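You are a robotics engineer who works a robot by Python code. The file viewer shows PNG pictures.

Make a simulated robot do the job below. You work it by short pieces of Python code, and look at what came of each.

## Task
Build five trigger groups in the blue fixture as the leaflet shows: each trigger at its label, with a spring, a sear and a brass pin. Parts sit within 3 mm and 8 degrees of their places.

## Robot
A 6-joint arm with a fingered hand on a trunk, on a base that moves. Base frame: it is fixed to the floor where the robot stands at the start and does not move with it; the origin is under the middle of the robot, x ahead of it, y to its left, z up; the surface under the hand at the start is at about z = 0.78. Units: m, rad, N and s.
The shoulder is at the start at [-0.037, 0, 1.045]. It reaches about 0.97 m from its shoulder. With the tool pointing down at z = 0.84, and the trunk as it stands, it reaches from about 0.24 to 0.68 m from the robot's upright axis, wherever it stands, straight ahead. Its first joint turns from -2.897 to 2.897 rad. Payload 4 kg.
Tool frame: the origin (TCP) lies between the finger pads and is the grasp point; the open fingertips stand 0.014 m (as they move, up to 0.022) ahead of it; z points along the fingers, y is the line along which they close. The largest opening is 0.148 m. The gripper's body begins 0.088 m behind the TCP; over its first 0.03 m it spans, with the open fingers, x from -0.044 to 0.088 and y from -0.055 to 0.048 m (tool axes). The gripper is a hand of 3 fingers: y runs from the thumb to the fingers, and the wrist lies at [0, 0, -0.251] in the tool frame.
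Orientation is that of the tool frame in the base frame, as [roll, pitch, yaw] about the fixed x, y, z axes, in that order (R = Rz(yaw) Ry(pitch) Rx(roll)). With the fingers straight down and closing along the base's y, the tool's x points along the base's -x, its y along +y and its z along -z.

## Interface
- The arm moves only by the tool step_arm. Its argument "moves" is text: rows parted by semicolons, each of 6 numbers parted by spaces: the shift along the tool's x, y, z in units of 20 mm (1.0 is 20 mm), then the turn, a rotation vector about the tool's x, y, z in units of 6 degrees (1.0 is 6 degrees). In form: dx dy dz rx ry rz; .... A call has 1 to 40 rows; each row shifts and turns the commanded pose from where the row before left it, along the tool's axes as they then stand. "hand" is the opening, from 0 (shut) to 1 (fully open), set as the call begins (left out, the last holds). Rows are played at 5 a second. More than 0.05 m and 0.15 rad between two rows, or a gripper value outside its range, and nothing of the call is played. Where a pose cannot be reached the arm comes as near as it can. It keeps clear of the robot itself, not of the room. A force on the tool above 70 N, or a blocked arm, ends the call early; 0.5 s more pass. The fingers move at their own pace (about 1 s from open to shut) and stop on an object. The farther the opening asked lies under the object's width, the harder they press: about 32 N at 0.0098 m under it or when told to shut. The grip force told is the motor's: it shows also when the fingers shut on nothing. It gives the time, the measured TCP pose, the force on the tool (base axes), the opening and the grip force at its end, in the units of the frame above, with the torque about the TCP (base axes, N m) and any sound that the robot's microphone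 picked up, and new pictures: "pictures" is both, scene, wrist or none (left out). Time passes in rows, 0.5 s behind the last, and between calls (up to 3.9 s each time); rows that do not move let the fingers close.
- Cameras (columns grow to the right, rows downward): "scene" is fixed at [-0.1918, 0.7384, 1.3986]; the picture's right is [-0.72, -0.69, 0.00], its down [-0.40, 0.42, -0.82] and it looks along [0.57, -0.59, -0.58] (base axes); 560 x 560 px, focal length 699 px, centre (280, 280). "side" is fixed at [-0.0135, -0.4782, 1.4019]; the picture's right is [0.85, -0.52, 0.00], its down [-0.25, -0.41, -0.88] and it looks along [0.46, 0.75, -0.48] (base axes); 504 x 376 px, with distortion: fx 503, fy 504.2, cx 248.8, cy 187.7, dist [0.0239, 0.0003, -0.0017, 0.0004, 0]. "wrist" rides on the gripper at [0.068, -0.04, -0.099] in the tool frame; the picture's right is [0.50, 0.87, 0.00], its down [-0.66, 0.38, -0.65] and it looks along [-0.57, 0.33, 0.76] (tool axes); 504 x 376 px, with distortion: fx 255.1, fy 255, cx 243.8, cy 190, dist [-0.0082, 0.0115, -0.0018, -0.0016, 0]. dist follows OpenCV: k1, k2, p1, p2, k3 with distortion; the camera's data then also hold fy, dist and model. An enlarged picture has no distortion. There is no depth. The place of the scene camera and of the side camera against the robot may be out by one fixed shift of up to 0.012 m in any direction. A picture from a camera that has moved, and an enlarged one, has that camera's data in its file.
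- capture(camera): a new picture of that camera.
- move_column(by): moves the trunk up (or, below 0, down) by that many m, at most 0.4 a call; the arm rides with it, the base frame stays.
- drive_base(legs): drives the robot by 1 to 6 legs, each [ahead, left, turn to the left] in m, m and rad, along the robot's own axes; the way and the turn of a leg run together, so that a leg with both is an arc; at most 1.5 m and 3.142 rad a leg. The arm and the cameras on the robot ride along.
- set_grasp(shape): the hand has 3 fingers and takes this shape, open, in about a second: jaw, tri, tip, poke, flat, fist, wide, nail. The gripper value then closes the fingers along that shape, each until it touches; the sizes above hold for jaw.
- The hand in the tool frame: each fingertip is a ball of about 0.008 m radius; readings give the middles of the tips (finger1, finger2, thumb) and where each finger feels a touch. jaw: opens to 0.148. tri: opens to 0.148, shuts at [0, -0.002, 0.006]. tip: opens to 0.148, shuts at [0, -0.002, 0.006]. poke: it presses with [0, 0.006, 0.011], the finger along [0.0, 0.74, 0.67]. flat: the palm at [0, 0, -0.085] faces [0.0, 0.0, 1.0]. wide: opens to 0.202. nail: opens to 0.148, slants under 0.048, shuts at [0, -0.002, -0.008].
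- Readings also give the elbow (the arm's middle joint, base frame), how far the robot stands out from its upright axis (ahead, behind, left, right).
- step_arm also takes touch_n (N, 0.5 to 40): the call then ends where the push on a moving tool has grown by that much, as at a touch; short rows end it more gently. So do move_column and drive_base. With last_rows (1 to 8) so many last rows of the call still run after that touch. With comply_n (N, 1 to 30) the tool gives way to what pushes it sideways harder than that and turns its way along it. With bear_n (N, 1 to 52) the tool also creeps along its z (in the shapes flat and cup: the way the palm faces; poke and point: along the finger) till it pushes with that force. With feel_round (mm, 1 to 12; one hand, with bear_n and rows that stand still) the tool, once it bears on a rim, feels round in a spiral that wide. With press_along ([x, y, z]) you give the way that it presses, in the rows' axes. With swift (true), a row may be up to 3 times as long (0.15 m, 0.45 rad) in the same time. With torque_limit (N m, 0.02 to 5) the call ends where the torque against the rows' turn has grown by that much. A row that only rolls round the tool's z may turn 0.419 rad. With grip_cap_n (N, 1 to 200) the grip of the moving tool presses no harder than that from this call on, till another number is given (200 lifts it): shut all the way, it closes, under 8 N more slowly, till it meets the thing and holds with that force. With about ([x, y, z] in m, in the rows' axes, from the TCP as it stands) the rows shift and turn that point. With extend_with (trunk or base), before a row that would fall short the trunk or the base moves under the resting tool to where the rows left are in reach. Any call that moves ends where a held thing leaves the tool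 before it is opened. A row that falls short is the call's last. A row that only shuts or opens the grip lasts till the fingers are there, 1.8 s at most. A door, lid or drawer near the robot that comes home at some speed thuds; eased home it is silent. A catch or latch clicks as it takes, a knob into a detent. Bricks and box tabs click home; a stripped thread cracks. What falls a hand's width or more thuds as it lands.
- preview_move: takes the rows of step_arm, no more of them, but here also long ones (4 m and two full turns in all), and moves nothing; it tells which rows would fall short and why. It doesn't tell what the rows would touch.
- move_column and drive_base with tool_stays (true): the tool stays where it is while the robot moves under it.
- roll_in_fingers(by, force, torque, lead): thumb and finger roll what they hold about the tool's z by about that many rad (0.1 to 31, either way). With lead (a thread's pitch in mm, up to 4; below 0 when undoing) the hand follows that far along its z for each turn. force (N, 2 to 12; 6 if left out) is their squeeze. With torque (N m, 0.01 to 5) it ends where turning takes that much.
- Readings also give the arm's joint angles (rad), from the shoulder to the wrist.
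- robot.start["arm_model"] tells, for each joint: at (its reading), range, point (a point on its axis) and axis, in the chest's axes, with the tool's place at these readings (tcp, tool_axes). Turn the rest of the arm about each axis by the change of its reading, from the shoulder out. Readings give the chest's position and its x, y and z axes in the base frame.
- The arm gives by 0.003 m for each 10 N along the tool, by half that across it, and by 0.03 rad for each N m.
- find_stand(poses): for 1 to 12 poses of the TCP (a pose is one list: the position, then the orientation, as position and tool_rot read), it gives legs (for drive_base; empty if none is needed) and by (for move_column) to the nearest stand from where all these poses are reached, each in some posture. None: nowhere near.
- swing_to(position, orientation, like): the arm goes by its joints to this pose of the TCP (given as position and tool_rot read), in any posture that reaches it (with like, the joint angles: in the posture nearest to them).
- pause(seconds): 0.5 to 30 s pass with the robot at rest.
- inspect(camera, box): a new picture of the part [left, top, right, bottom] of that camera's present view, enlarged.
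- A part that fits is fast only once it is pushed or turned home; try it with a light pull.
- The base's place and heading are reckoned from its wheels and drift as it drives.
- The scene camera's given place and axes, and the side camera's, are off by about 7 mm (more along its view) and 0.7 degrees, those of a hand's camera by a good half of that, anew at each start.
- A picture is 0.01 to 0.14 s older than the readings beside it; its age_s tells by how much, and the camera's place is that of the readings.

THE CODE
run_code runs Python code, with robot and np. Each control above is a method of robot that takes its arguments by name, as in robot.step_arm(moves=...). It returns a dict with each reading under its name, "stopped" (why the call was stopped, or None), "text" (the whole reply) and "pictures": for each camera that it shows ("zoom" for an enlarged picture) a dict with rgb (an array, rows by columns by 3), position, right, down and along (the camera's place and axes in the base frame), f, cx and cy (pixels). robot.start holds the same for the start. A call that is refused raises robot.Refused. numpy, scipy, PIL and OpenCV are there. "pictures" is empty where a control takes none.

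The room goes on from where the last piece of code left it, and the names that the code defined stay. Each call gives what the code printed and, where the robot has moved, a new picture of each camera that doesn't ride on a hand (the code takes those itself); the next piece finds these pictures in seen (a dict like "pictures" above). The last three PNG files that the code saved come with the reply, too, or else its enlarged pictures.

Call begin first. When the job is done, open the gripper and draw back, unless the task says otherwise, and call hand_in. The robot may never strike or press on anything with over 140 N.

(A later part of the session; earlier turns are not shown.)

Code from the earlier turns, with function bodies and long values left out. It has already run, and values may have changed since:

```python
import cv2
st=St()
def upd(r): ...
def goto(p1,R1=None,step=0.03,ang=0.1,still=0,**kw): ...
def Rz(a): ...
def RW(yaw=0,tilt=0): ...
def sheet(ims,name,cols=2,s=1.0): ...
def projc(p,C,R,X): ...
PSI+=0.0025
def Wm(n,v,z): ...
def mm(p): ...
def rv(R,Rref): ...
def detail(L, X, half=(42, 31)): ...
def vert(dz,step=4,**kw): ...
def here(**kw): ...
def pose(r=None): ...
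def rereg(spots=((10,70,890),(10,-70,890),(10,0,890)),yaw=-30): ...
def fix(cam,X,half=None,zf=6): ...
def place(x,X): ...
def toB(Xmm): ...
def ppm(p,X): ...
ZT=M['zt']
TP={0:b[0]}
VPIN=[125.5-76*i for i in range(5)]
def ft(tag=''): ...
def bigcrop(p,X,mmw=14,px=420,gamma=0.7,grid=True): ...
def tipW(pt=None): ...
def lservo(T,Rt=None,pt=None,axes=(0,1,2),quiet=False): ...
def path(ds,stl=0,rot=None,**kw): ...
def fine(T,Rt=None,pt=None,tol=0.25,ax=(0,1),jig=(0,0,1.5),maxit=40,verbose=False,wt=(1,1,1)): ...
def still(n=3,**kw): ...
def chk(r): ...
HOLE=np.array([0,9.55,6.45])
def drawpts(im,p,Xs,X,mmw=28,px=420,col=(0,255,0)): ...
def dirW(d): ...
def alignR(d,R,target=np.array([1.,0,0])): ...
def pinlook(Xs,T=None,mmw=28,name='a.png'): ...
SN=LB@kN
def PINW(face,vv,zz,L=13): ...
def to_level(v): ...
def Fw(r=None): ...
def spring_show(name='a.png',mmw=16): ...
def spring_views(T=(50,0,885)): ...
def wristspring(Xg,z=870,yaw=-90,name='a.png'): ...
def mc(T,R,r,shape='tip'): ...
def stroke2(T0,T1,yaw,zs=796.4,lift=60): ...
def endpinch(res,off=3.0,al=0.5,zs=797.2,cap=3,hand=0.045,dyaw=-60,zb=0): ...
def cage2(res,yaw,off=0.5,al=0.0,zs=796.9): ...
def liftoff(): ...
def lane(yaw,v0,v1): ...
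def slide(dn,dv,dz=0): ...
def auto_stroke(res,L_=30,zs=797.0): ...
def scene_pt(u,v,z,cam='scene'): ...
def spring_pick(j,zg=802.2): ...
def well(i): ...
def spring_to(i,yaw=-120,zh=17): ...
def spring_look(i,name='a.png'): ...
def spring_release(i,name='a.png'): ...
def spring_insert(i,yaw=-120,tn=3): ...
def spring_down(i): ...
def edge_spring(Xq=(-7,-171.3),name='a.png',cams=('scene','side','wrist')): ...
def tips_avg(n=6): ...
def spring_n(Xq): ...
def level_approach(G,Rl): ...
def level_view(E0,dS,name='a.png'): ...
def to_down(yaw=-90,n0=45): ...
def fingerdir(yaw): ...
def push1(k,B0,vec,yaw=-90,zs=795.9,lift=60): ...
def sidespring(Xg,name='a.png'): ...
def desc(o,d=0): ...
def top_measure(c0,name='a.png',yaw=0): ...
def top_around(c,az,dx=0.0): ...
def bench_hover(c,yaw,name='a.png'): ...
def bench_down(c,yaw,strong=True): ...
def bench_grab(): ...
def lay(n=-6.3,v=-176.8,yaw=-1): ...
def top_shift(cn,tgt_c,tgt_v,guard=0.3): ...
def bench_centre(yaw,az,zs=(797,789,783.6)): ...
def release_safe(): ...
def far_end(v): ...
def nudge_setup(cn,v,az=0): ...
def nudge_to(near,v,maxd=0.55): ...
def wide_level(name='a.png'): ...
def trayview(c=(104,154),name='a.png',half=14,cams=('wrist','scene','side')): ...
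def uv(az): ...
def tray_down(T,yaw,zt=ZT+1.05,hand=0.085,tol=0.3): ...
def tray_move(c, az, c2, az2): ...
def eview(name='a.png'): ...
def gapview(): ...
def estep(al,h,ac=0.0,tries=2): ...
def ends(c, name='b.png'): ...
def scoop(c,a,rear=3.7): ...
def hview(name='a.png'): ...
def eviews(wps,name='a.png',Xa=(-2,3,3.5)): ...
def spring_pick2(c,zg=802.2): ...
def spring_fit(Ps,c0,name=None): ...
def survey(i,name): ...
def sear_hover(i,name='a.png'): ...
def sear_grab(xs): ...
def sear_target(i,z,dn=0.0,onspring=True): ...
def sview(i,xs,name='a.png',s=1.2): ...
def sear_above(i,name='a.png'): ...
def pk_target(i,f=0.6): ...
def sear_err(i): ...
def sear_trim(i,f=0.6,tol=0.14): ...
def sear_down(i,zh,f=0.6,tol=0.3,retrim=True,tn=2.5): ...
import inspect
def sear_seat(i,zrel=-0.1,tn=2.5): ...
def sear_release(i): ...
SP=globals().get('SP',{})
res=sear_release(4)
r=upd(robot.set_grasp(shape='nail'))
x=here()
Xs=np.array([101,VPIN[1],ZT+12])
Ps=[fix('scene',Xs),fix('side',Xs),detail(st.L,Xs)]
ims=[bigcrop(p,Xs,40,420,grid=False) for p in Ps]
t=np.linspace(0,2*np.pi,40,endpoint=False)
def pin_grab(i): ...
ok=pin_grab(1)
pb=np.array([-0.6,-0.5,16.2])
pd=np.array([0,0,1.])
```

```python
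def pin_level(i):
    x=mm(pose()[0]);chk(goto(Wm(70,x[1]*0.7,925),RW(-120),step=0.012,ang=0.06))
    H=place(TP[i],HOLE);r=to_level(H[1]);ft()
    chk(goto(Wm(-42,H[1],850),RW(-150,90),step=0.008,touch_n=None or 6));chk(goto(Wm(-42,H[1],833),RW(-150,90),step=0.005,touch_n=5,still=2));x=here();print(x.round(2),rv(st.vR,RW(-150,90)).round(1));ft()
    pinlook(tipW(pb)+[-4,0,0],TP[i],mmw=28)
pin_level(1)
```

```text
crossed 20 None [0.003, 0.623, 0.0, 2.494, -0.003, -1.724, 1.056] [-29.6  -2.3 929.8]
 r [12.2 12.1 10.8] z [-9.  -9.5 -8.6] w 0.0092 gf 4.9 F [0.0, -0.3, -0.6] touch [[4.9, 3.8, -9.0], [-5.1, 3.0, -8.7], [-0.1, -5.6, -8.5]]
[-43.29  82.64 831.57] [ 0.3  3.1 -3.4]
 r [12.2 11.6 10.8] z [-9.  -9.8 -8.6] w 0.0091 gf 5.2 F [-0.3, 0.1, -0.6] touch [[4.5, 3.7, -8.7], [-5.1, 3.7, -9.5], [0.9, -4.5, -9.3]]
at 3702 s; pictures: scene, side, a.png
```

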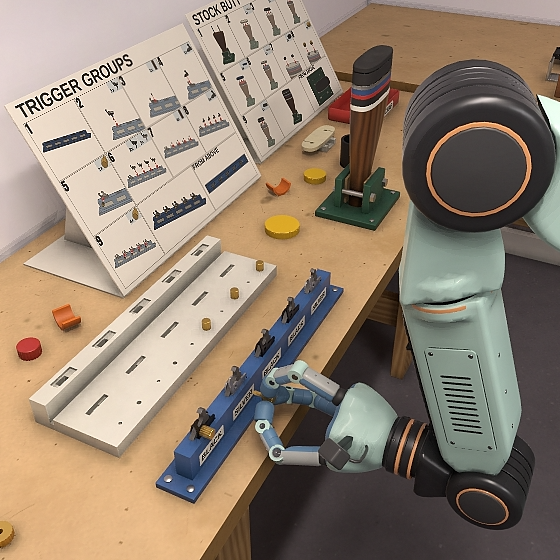

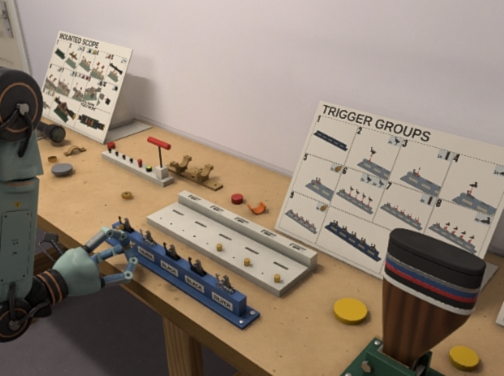

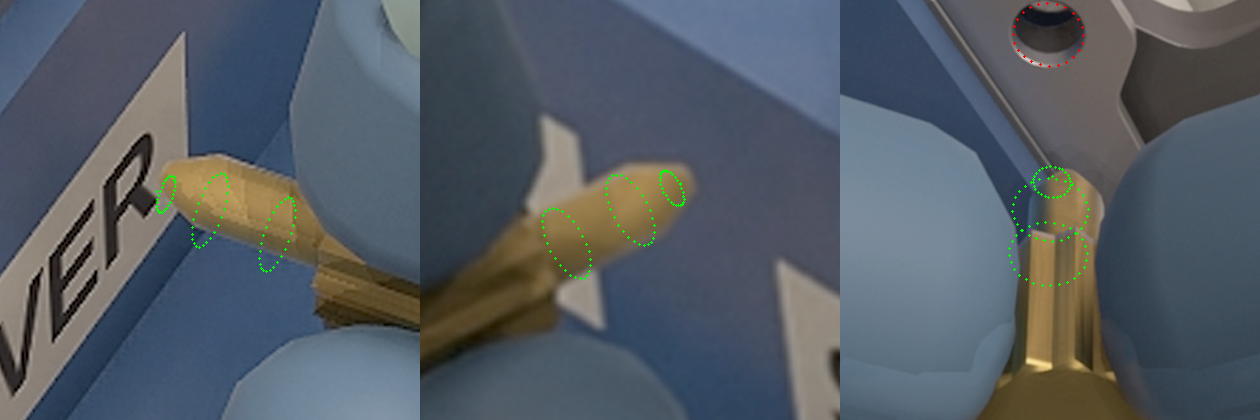

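```python
from scipy.optimize import least_squares
from scipy.ndimage import map_coordinates, gaussian_filter
PROF=np.array([(0,0.9),(-0.7,1.25),(-4,2.5),(-14.5,2.5)])
def pr_r(s): return np.interp(-s,-PROF[:,0],PROF[:,1])
def pinfit(Ps,Xs,pb0,pd0,mmw=28,px=560,smax=9.5,name='a.png',T=None,verbose=True):
    Xs=np.array(Xs);ims=[bigcrop(p,Xs,mmw,px,gamma=0.8,grid=False) for p in Ps]
    def uvf(p,X):
        s=px/mmw/ppm(p,Xs);return (projc(p,p['C'],p['R'],toB(np.atleast_2d(X)))-projc(p,p['C'],p['R'],Wm(*Xs))[0])*s+px/2
    br=[]
    for im in ims:
        f=im.astype(float);br.append(gaussian_filter((0.5*(f[...,0]+f[...,1])-f[...,2])/(f.sum(2)/3+10),1.2))
    def sil(par,p):
        tip=par[:3];d=np.array([1,par[3],par[4]]);d/=np.linalg.norm(d);w=tip-mm(p['C']);w/=np.linalg.norm(w)
        a=np.cross(d,w);a/=np.linalg.norm(a);b_=np.cross(a,d);b_*=np.sign(np.dot(b_,w))*-np.sign(np.dot(d,w))*-1
        ss=np.r_[np.linspace(-1.2,-3.4,5),np.linspace(-4.6,-smax,12)];P=[];N=[]
        for sg in (1,-1):
            for s_ in ss: P.append(tip+d*s_+sg*a*pr_r(s_));N.append(sg*a)
        # end of the tip: the extreme of its small flat
        dd=d-w*np.dot(d,w);dd/=np.linalg.norm(dd);e=dd-d*np.dot(dd,d);e/=max(np.linalg.norm(e),1e-6)
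        for k in (-0.3,0,0.3): P.append(tip+e*0.85+a*k);N.append(dd)
        return np.array(P),np.array(N)
    d0=dirW(pd0);par=np.r_[tipW(pb0),d0[1]/d0[0],d0[2]/d0[0]];p0=par.copy();sc=px/mmw
    for rng in (1.6,1.0,0.6,0.4):
        obs=[]
        for p,b_ in zip(Ps[:2],br):
            P,N=sil(par,p);uv=uvf(p,P);n=uvf(p,P+N*0.1)-uv;n/=np.linalg.norm(n,axis=1)[:,None];ts=np.arange(-rng*sc,rng*sc+0.1,0.5)
            S=map_coordinates(b_,[uv[:,1,None]+n[:,1,None]*ts,uv[:,0,None]+n[:,0,None]*ts],order=1,mode='nearest');g=-np.gradient(gaussian_filter(S,(0,3)),axis=1);k=g.argmax(1)
            w=(g.max(1)>0.004)&(k>0)&(k<len(ts)-1);obs.append((uv+n*ts[k][:,None],n,w))
        def res(q):
            out=[]
            for p,(o,n,w) in zip(Ps[:2],obs): out.append((((uvf(p,sil(q,p)[0])-o)*n).sum(1)/sc*w))
            return np.r_[np.concatenate(out),(q-p0)*[0.02,0.02,0.02,0.3,0.3]]
        s_=least_squares(res,par,loss='soft_l1',f_scale=0.08);par=s_.x
    d=np.array([1,par[3],par[4]]);d/=np.linalg.norm(d);Rv=Rz(PSI).T@st.L['vR'];b_=Rv.T@(par[:3]-mm(st.L['vp']));dt=Rv.T@d
    if verbose: print('pin tip',par[:3].round(2),'dir deg',np.degrees(par[3:]).round(1),'pb',b_.round(2),'pd',np.degrees(dt[:2]).round(1),'rms',np.sqrt(np.median(s_.fun[:-5]**2)).round(3),[int(o[2].sum()) for o in obs])
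    t=np.linspace(0,2*np.pi,24,endpoint=False)
    for k,(im,p) in enumerate(zip(ims,Ps)):
        for u,v in uvf(p,sil(par,p)[0]): cv2.circle(im,(int(round(u)),int(round(v))),1,(0,255,0),-1)
        if T is not None:
            for u,v in uvf(p,np.array([place(T,np.array(HOLE)+[-5.2,2.7*np.cos(a),2.7*np.sin(a)]) for a in t])): cv2.circle(im,(int(round(u)),int(round(v))),1,(255,0,0),-1)
    if name: sheet(ims,name,3)
    return b_,dt
pb1,pd1=pinfit(st.Ps,st.Xs,pb+[0,0,0],pd,T=TP[1])
```

```text
pin tip [-27.47  81.91 831.82] dir deg [0.4 1.6] pb [-0.08  0.74 15.82] pd [1.8 0.4] rms 0.162 [36, 37]
at 3702 s; pictures: a.png
```

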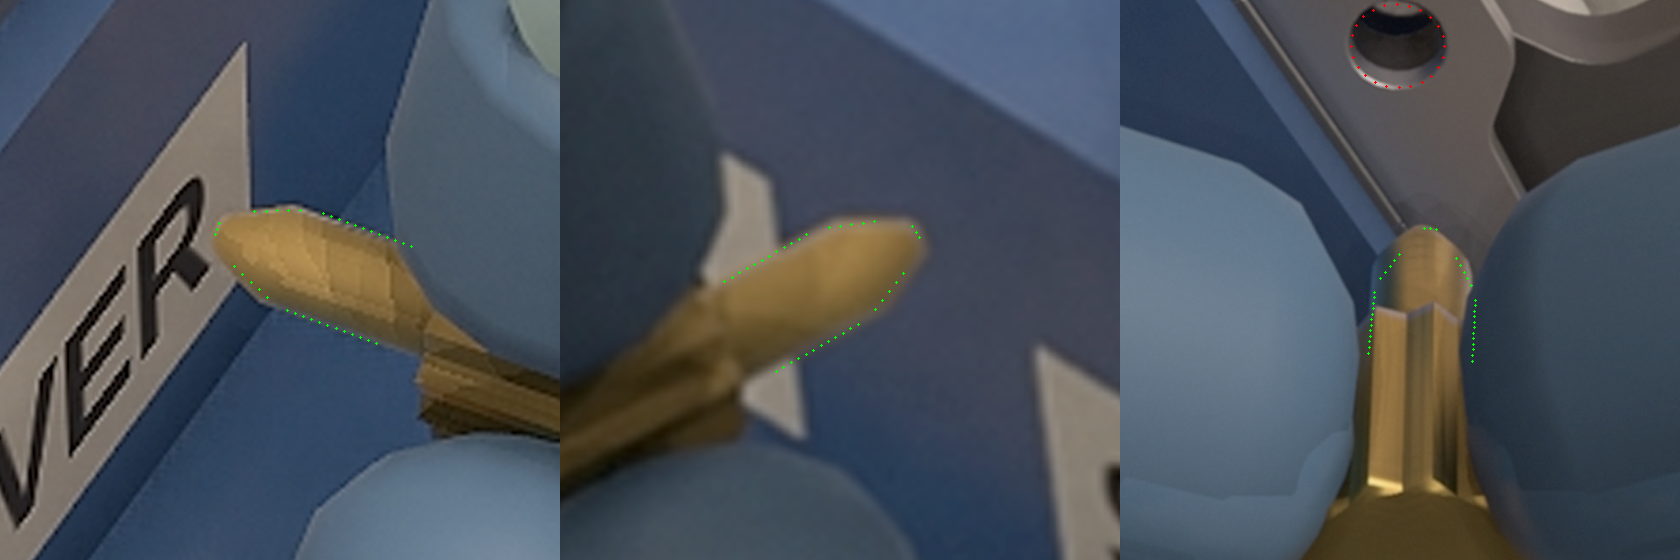

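```python
pb,pd=pb1,pd1
def pin_front(i,n=-12.0,smax=9.0):
    global pb,pd
    H=place(TP[i],HOLE);ax=place(TP[i],np.array(HOLE)+[1,0,0])-H;ax=(ax+np.array([1,0,0]))/2;ax/=np.linalg.norm(ax)
    Rp=alignR(pd,st.vR,ax);Ht=H+ax*(n-H[0])
    lservo(Ht+[-6,0,0],Rp,pb);lservo(Ht,Rp,pb)
    Xs=tipW(pb)+[-1,0,0];st.Ps=[fix('scene',Xs),fix('side',Xs),detail(st.L,Xs)];st.Xs=Xs
    b_,d_=pinfit(st.Ps,Xs,pb,pd,T=TP[i],smax=smax);print('hole',H.round(2),'tip-hole',(tipW(b_)-H).round(2));return b_,d_
pb2,pd2=pin_front(1)
```

```text
lservo err [ 0.57 -0.74 -0.29] [-3.8 -0.4  3.2]
lservo err [ 0.54 -0.24 -0.54] [-3.3 -0.6  3.6]
pin tip [-12.45  81.83 829.56] dir deg [-1.3 -3.5] pb [ 0.08  0.7  15.9 ] pd [-1.9 -0.3] rms 0.096 [37, 37]
hole [  0.41  81.42 828.91] tip-hole [-12.87   0.41   0.65]
at 3708 s; pictures: scene, side, a.png
```

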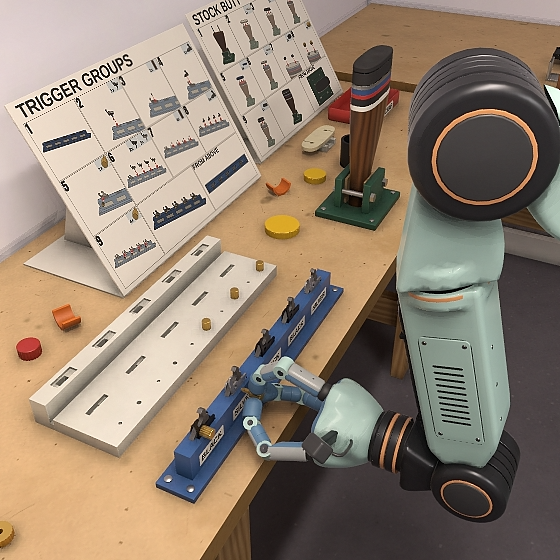

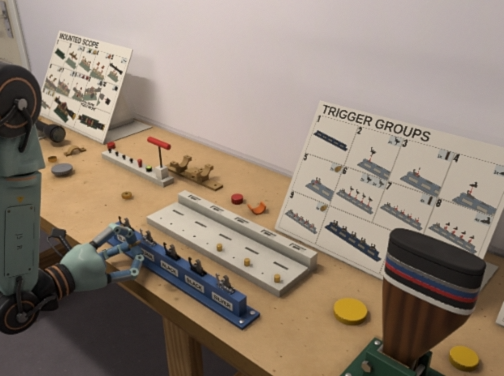

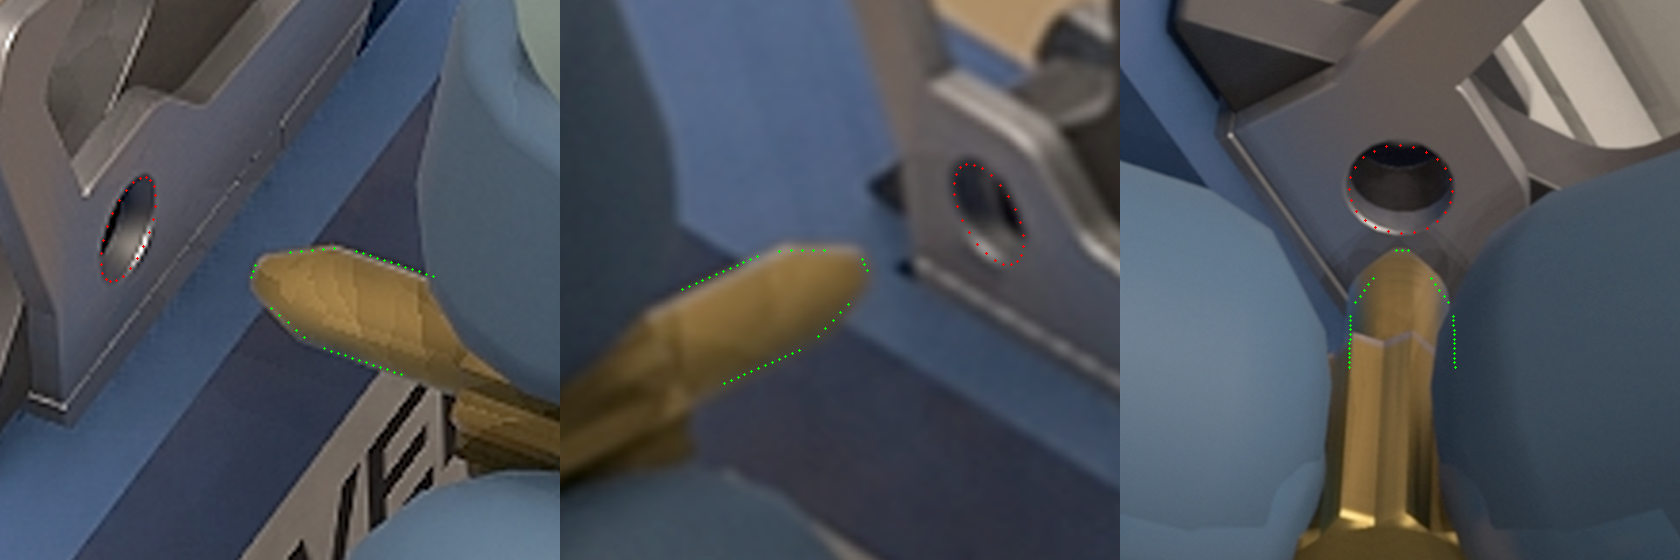

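```python
pb=(pb1+pb2)/2;pd=np.array([0,0,1.])
def pin_aim(i,n=-9.0,dv=-0.15,dz=-0.15):
    H=place(TP[i],HOLE);ax=place(TP[i],np.array(HOLE)+[1,0,0])-H;ax=(ax+np.array([1,0,0]))/2;ax/=np.linalg.norm(ax)
    Rp=alignR(pd,st.vR,ax);Ht=H+ax*(n-H[0])+[0,dv,dz]
    x=fine(Ht,Rp,pb,0.35,ax=(1,2),jig=(-1.5,0,0),maxit=8);print('tip-hole',(tipW(pb)-H).round(2),'dir',np.degrees(dirW(pd)[1:]).round(1))
pin_aim(1)
def pin_feed(i,nend,tn=4,fmax=3.5):
    H=place(TP[i],HOLE)
    for k in range(12):
        x=mm(st.L['vp'])
        if x[0]>nend-1.1: return True
        r=chk(path([SN/2,SN/2],stl=2,touch_n=tn));x=here();e=tipW(pb)-H;F=Fw()
        print(r['stopped'],'tcp n',x[0].round(1),'tip-hole',e.round(2),'F',F,[l for l in r['text'].split('\n') if 'heard' in l])
        if r['stopped'] or np.linalg.norm(F)>fmax: return False
        if abs(e[2]+0.1)>0.75:
            r=chk(path([(0,0,-0.6*np.sign(e[2]))],stl=2,touch_n=tn));here();print('  z fix',(tipW(pb)-H).round(2),Fw())
    return False
print(pin_feed(1,-20.5));pinlook(place(TP[1],HOLE)+[-7,0,0],TP[1])
```

```text
fine: not converged
fine 7 err [-0.7   0.26  0.45] [-4.6 -1.   5.1]
tip-hole [-8.71 -0.37 -0.6 ] dir [0.  0.1]
None tcp n -21.9 tip-hole [-6.47  0.04 -0.47] F [ 0.6  0.5 -0.5] []
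None tcp n -19.6 tip-hole [-4.18  0.07 -0.51] F [-0.6  0.4 -1. ] []
True
at 3719 s; pictures: scene, side, a.png
```

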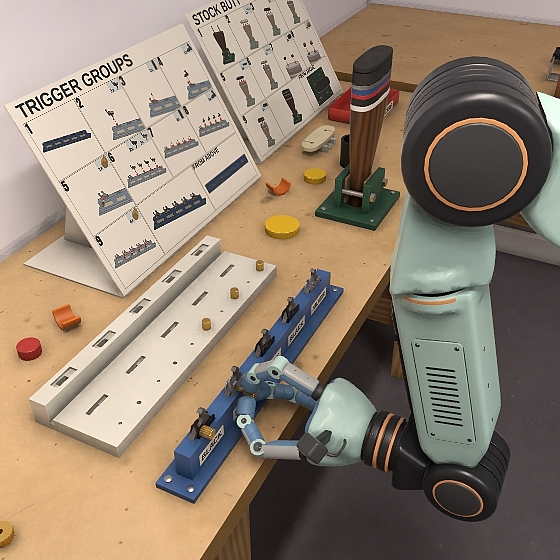

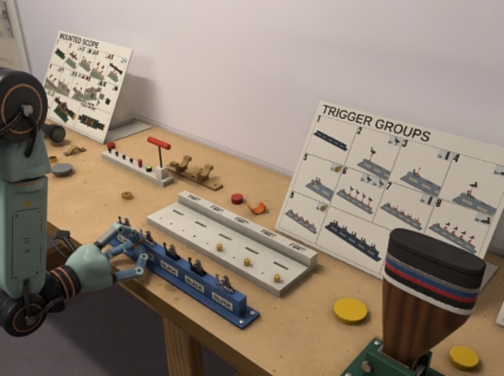

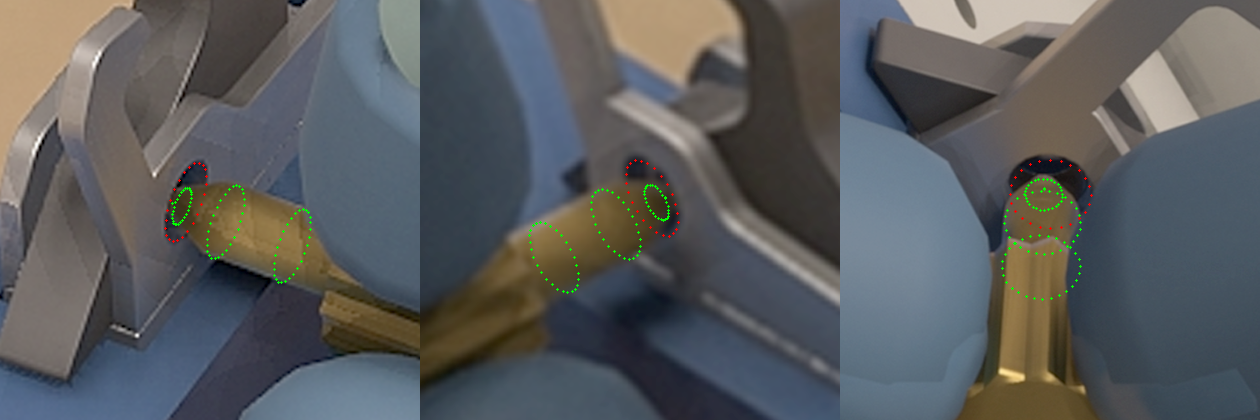

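```python
print(pin_feed(1,-12.4));ft();pinlook(place(TP[1],HOLE)+[-5,0,0],TP[1],mmw=40)
```

```text
None tcp n -17.2 tip-hole [-1.76 -0.27 -0.8 ] F [-0.6  1.1  0.1] []
None tcp n -15.7 tip-hole [-0.22 -0.04 -0.74] F [-1.4 -0.3  0. ] []
None tcp n -14.2 tip-hole [ 1.29  0.2  -0.45] F [-1.9  0.6  0.4] []
None tcp n -12.2 tip-hole [ 3.28  0.22 -0.22] F [-3.4 -0.3 -0.4] []
True
 r [12.1 12.  10.8] z [-8.5 -9.  -8.6] w 0.0096 gf 5.0 F [-3.2, -1.3, -0.4] touch [[4.9, 3.7, -10.1], [-4.7, 2.4, -9.1], [1.5, -5.1, -9.0]]
at 3723 s; pictures: scene, side, a.png
```

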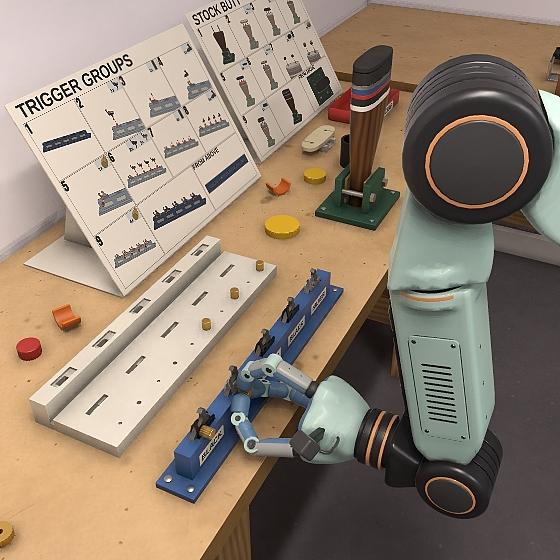

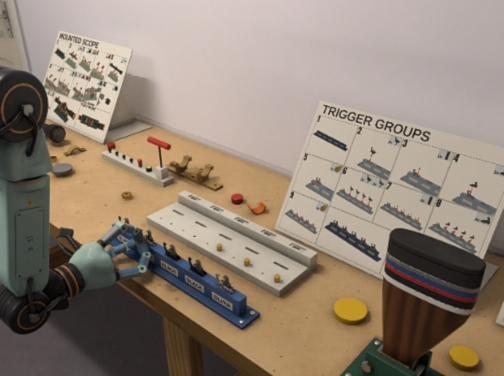

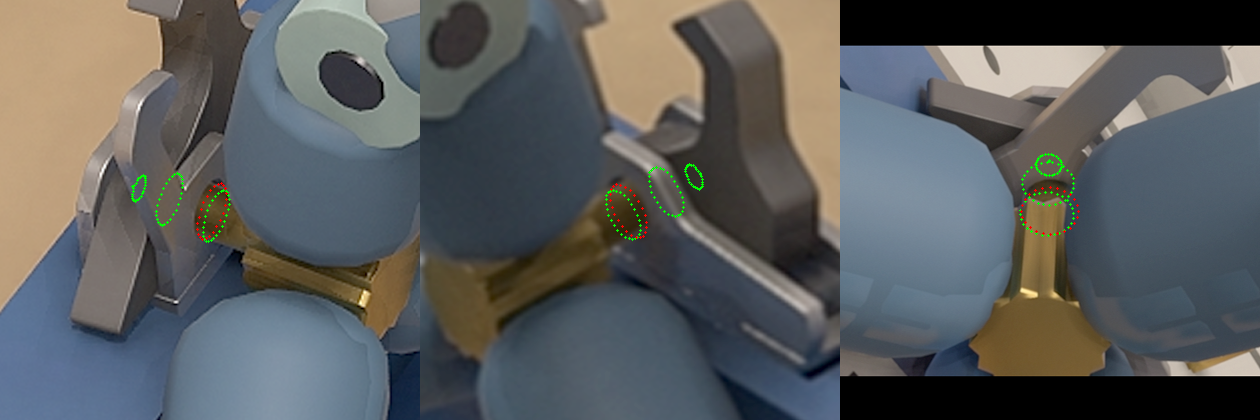

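```python
def pin_letgo(i,name='a.png'):
    still(8,hand=0.13);ft()
    r=chk(path([-SN]*7,stl=2,touch_n=4));x=here();print(r['stopped'],x.round(2),Fw())
    H=place(TP[i],HOLE);Xs=H+[-9,0,0];Ps=[fix('scene',Xs),fix('side',Xs),detail(st.L,Xs)];st.Ps=Ps;st.Xs=Xs
    pinshow(i,Ps,Xs,-10.8,name)
def pinshow(i,Ps,Xs,nf,name='a.png',mmw=45):
    H=place(TP[i],HOLE);ims=[bigcrop(p,Xs,mmw,500,grid=False) for p in Ps];t=np.linspace(0,2*np.pi,32,endpoint=False)
    for im,p in zip(ims,Ps):
        for n_ in (nf,nf-12.5): drawpts(im,p,Xs,np.array([[n_,H[1]+6*np.cos(a),H[2]+6*np.sin(a)] for a in t]),mmw,500)
    sheet(ims,name,3)
pin_letgo(1)
```

```text
r [17.5 16.6 18.2] z [-8.5 -7.2 -7.2] w 0.0184 gf 0.0 F [0.4, -0.5, -0.8] touch None
None [-26.2   82.27 828.39] [ 1.   0.2 -0.2]
at 3727 s; pictures: scene, side, a.png
```

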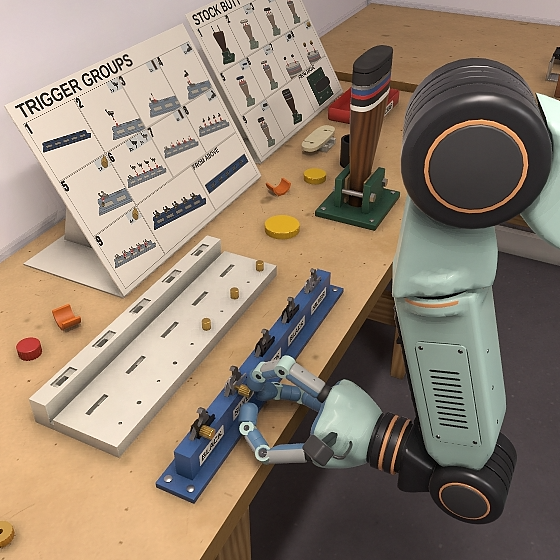

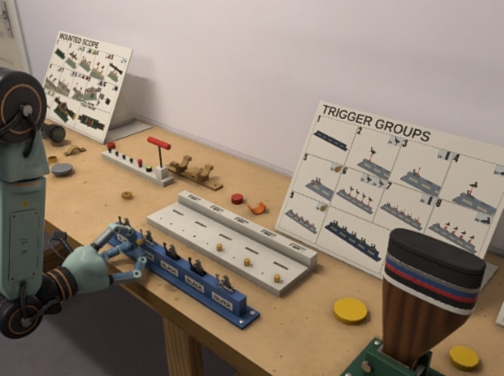

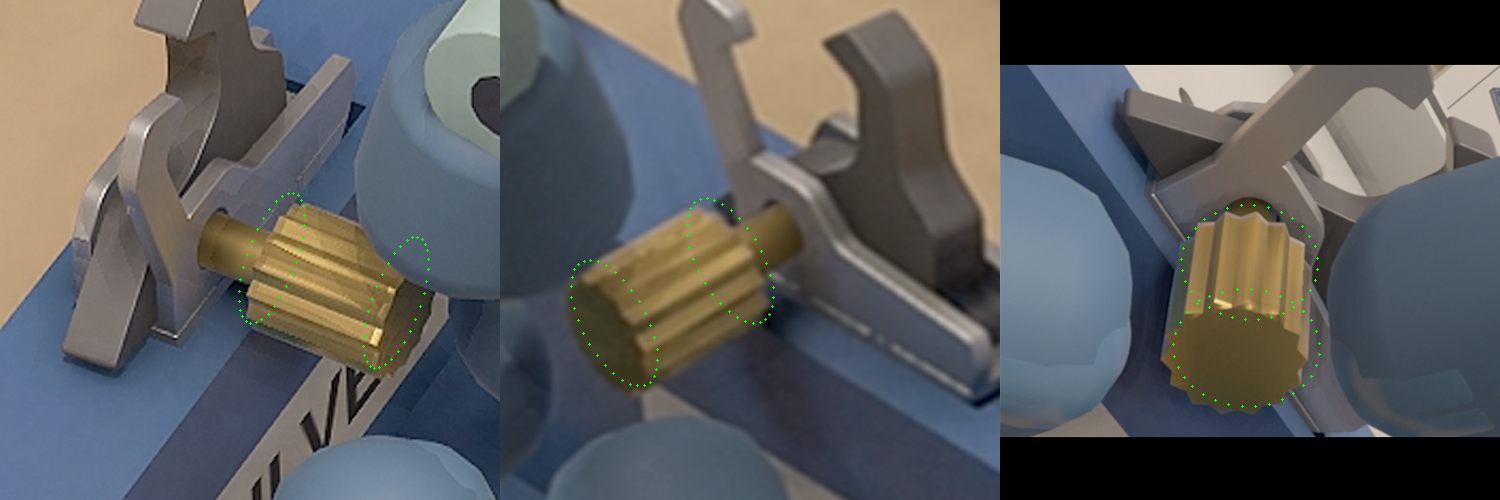

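```python
def pin_push(i,maxk=7):
    H=place(TP[i],HOLE)
    x=here()
    if x[0]>-29: chk(path([-SN]*int(np.ceil((x[0]+29)/2.236)),stl=1,touch_n=4))
    still(10,hand=0.0,grip_cap_n=5);ft()
    lservo((-28.0,H[1],H[2]-0.2));print(Fw())
    for k in range(maxk):
        r=path([SN/2,SN/2],stl=4,touch_n=7);x=here();F=Fw();hd=[l for l in r['text'].split('\n') if 'heard' in l or 'sound' in l]
        print(r['stopped'],'tcp',(x-[0,H[1],H[2]]).round(2),'F',F,hd)
        if hd or np.linalg.norm(F)>11 or x[0]>-19.0: break
    return hd
hd=pin_push(1)
H=place(TP[1],HOLE);Xs=H+[-5,0,0];pinshow(1,[fix('scene',Xs),fix('side',Xs),detail(st.L,Xs)],Xs,-5)
```

```text
r [8.3 7.4 6.5] z [-8.3 -7.  -7.1] w 0.0 gf 5.4 F [0.3, 0.0, 0.1] touch None
lservo err [-0.37 -0.26  0.35] 
[ 0.4 -0.  -0.1]
None tcp [-25.68  -0.16  -0.69] F [-2.5  0.1  0.7] []
None tcp [-24.93   0.09  -0.43] F [-3.8  0.3  0.1] []
None tcp [-23.68  -0.08  -0.23] F [-7.4  0.6  0.3] []
None tcp [-20.99   0.76   0.01] F [-4.9 -0.3  0.5] []
None tcp [-19.56   0.41   0.15] F [-5.5  0.3 -0.1] ['heard: snap']
at 3740 s; pictures: scene, side, a.png
```

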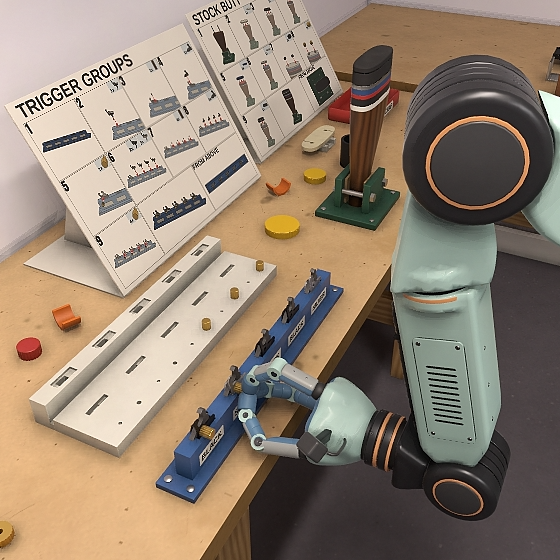

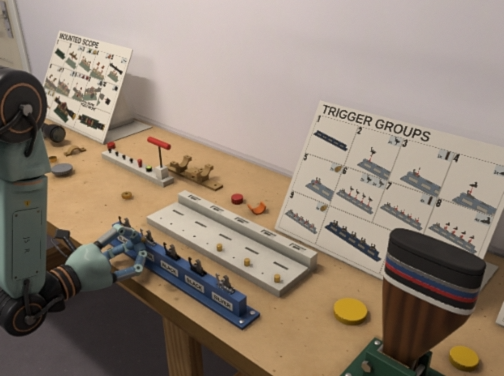

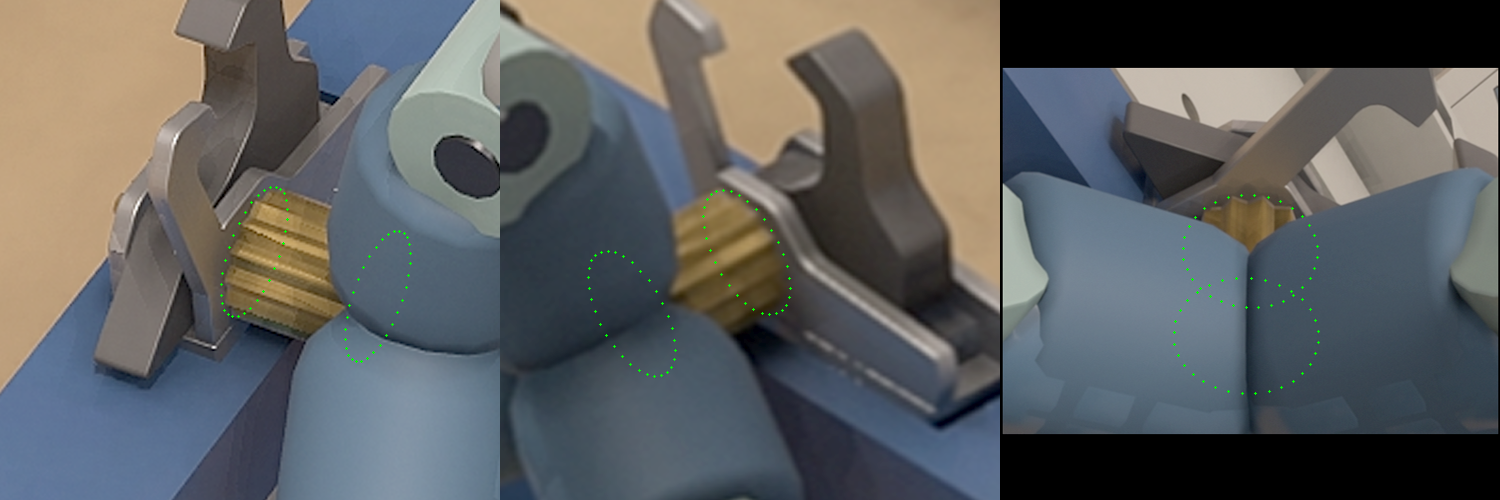

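```python
def pin_finish(i,name='a.png'):
    H=place(TP[i],HOLE)
    for k in range(2):
        if Fw()[0]<-8.5: break
        r=path([SN/4,SN/4],stl=4,touch_n=6);x=here();print(r['stopped'],(x-[0,H[1],H[2]]).round(2),Fw(),[l for l in r['text'].split('\n') if 'heard' in l])
    r=path([-SN]*3+[-2*SN]*4,stl=2,touch_n=4);x=here();print(r['stopped'],x.round(1),Fw())
    Xs=H+[-5,0,0];pinshow(i,[fix('scene',Xs),fix('side',Xs),detail(st.L,Xs)],Xs,-5,name)
pin_finish(1)
```

```text
None [-18.41   0.17  -0.07] [-8.1  0.3  0.9] []
weak loc {'n': 179, 'med': 0.18965073685269115, 'inl': 0.7150837988826816, 'x': array([0.26, 0.45, 1.46, 0.88, 0.68, 0.35]), 'sd': array([0.31, 0.13, 0.2 , 1.15, 1.92, 1.4 ]), 'score': 18.361677046910675}
None [-18.13   0.29  -0.27] [-10.6   0.1   0.5] []
None [-39.2  81.7 828.9] [0.  0.7 0.6]
at 3745 s; pictures: scene, side, a.png
```

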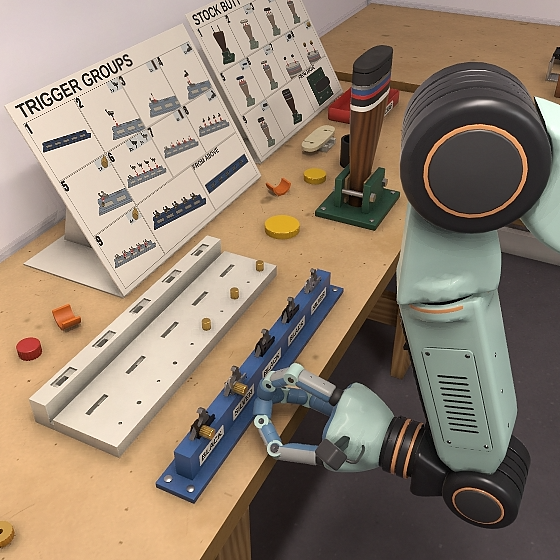

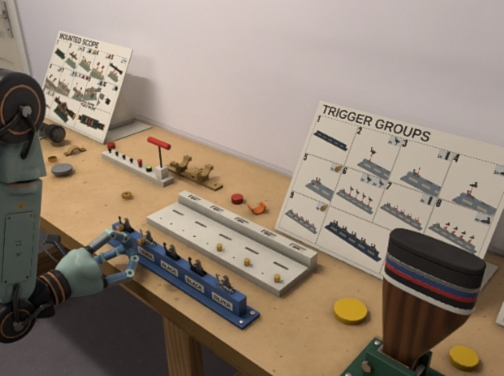

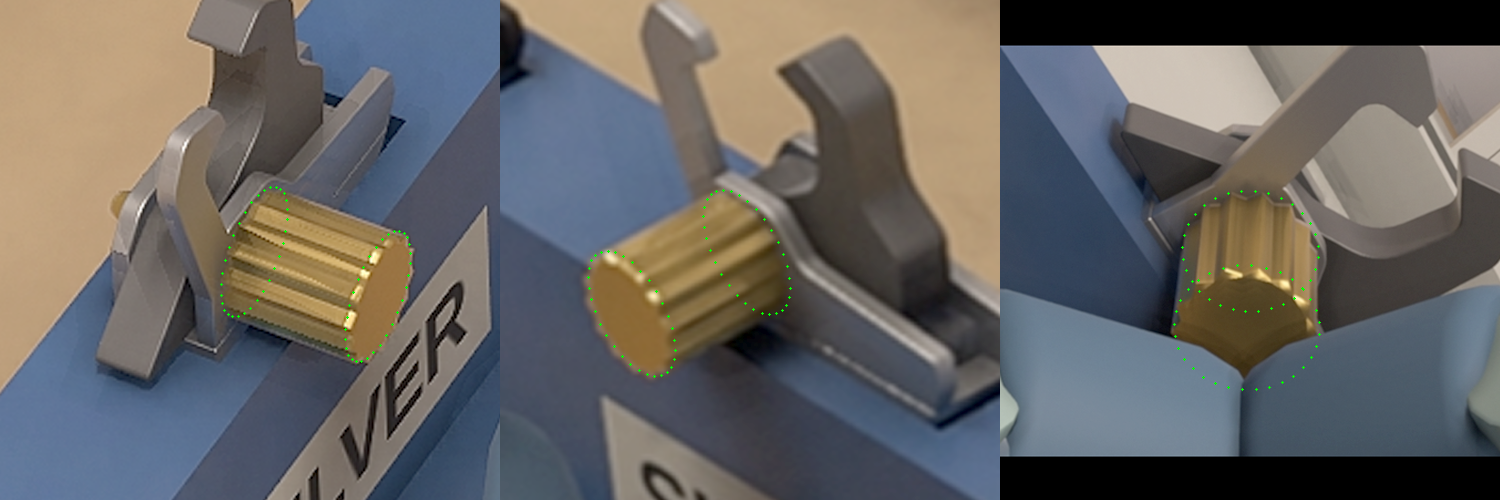

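```python
def pin_hover(i,name='a.png'):
    to_down(-90);still(5,hand=0.125);ft()
    chk(goto(Wm(101,VPIN[i],900),RW(-90),step=0.015));chk(goto(Wm(101,VPIN[i],850),RW(-90),step=0.01,still=2));x=here();print(x.round(2),st.r['joint angles'])
    Xs=np.array([101,VPIN[i],ZT+12]);Ps=[fix('scene',Xs),fix('side',Xs),detail(st.L,Xs)]
    ims=[bigcrop(p,Xs,40,420,grid=False) for p in Ps];t=np.linspace(0,2*np.pi,40,endpoint=False)
    for im,p in zip(ims,Ps):
        for z in (0,12.5): drawpts(im,p,Xs,np.array([[101+6*np.cos(a),VPIN[i]+6*np.sin(a),ZT+z] for a in t]),40)
    sheet(ims,name,3)
pin_hover(2)
```

```text
crossed 20 None [0.0, 0.538, 0.0, 1.285, 0.0, 1.134, 1.056] [ 46.3  -1.4 941. ]
 r [18.2 16.8 16.3] z [-7.7 -8.3 -8. ] w 0.0174 gf 0.0 F [-0.8, 0.1, -0.1] touch None
[100.46 -26.27 850.03] [0.042, 0.81, 0.0, 1.035, 0.007, 1.117, -0.028]
at 3765 s; pictures: scene, side, a.png
```

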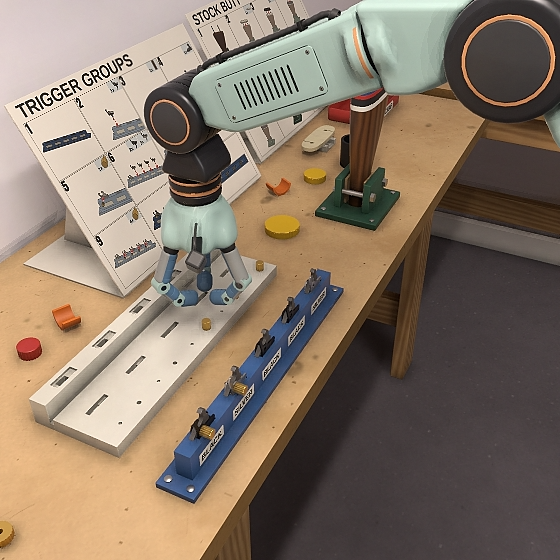

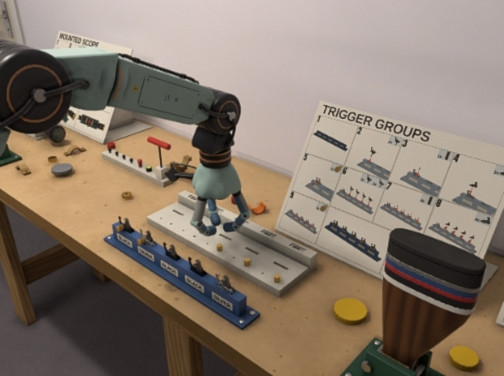

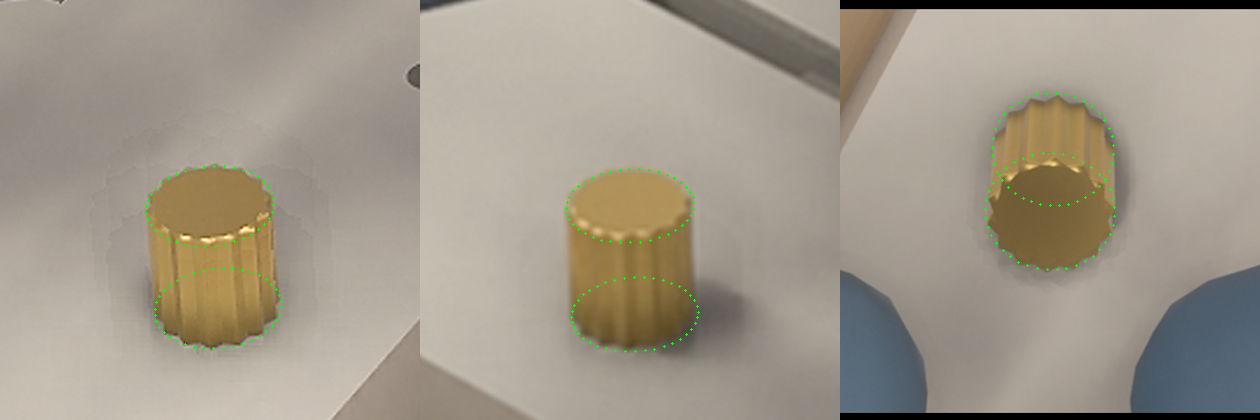

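```python
ok=pin_grab(2);print(ok)
if ok and st.r['width']>0.007:
    pb=np.array([-0.2,0.3,15.9]);pd=np.array([0,0,1.])
    pin_level(2)
    pb1,pd1=pinfit(st.Ps,st.Xs,pb,pd,T=TP[2])
```

```text
fine 1 err [-0.21  0.29  0.43] [0.4 0.5 0.6]
at [ 0.07 -0.2  -0.21] None None [-1.   0.3  0.3]
 r [12.9 10.9 12. ] z [-8.8 -9.2 -8.8] w 0.0094 gf 4.8 F [0.1, 0.7, -0.5] touch [[5.6, 3.4, -8.9], [-4.4, 2.2, -7.8], [0.8, -6.0, -8.9]]
None [-0.6  0.2 -0.3]
 r [12.9 10.9 12. ] z [-8.8 -9.2 -8.8] w 0.0094 gf 4.5 F [-0.3, -0.3, 0.7] touch [[6.1, 3.0, -9.0], [-4.9, 2.6, -7.4], [1.1, -5.5, -9.0]]
True
crossed 20 None [-0.003, 0.616, 0.0, 2.494, 0.005, -1.721, 1.066] [-30.   -0.8 932.2]
 r [12.9 11.8 12. ] z [-8.8 -9.  -8.8] w 0.0099 gf 4.6 F [-0.1, 0.8, 0.3] touch [[6.3, 3.6, -8.8], [-3.9, 2.8, -8.7], [0.1, -5.7, -9.5]]
[-42.95   8.37 831.5 ] [-0.2  1.4  8.2]
 r [12.9 11.3 12. ] z [-8.8 -8.1 -8.8] w 0.0093 gf 4.7 F [-0.5, 0.7, 0.5] touch [[5.9, 3.3, -8.5], [-4.1, 2.7, -7.4], [1.2, -5.9, -9.5]]
pin tip [-26.87   9.88 832.93] dir deg [3.8 4. ] pb [ 1.95 -0.47 16.1 ] pd [ 5.2 -0.8] rms 0.126 [37, 36]
at 3793 s; pictures: scene, side, a.png
```

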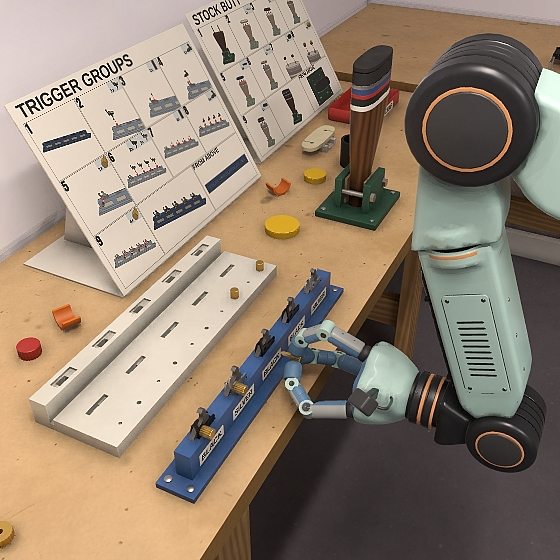

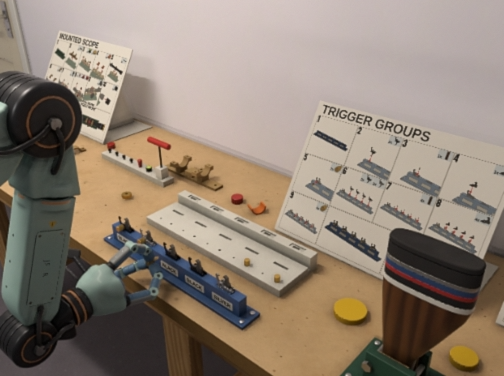

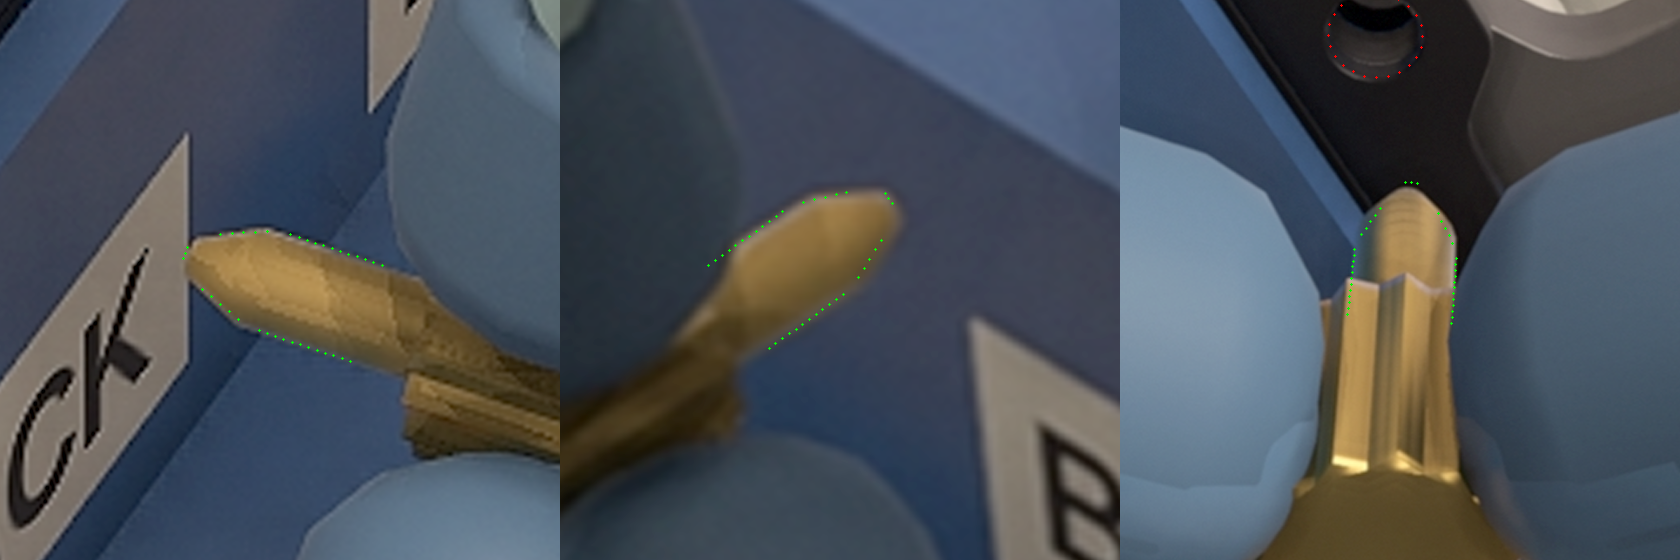

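```python
def pin_dir(b_,d_,w=0.15):
    f=np.array(st.r['fingertips'])*1e3;r_=np.hypot(f[:,0],f[:,1]);u=f[:,:2]/r_[:,None];c=2/3*((r_-r_.mean())[:,None]*u).sum(0)
    d=np.r_[(b_[:2]-c)/(b_[2]+9),1];d=(1-w)*d+w*d_/d_[2];d/=np.linalg.norm(d);print('grip centre',c.round(2),'dir',np.degrees(d[:2]).round(1));return d
pb=pb1;pd=pin_dir(pb1,pd1)
pb2,pd2=pin_front(2,smax=8);_=pin_dir(pb2,pd2)
```

```text
grip centre [1.01 0.1 ] dir [ 2.6 -1.2]
lservo err [ 0.04 -0.35  0.37] [ 4.1 -4.2 -1.8]
lservo err [ 0.13 -0.16 -0.44] [ 3.6 -3.2 -2.7]
pin tip [-13.05   8.43 829.52] dir deg [-2.4 -1.6] pb [ 1.78 -0.27 15.19] pd [-0.  -0.5] rms 0.066 [37, 37]
hole [  0.15   8.42 829.13] tip-hole [-13.2    0.01   0.39]
grip centre [ 1.44 -0.22] dir [ 0.7 -0.2]
at 3799 s; pictures: scene, side, a.png
```

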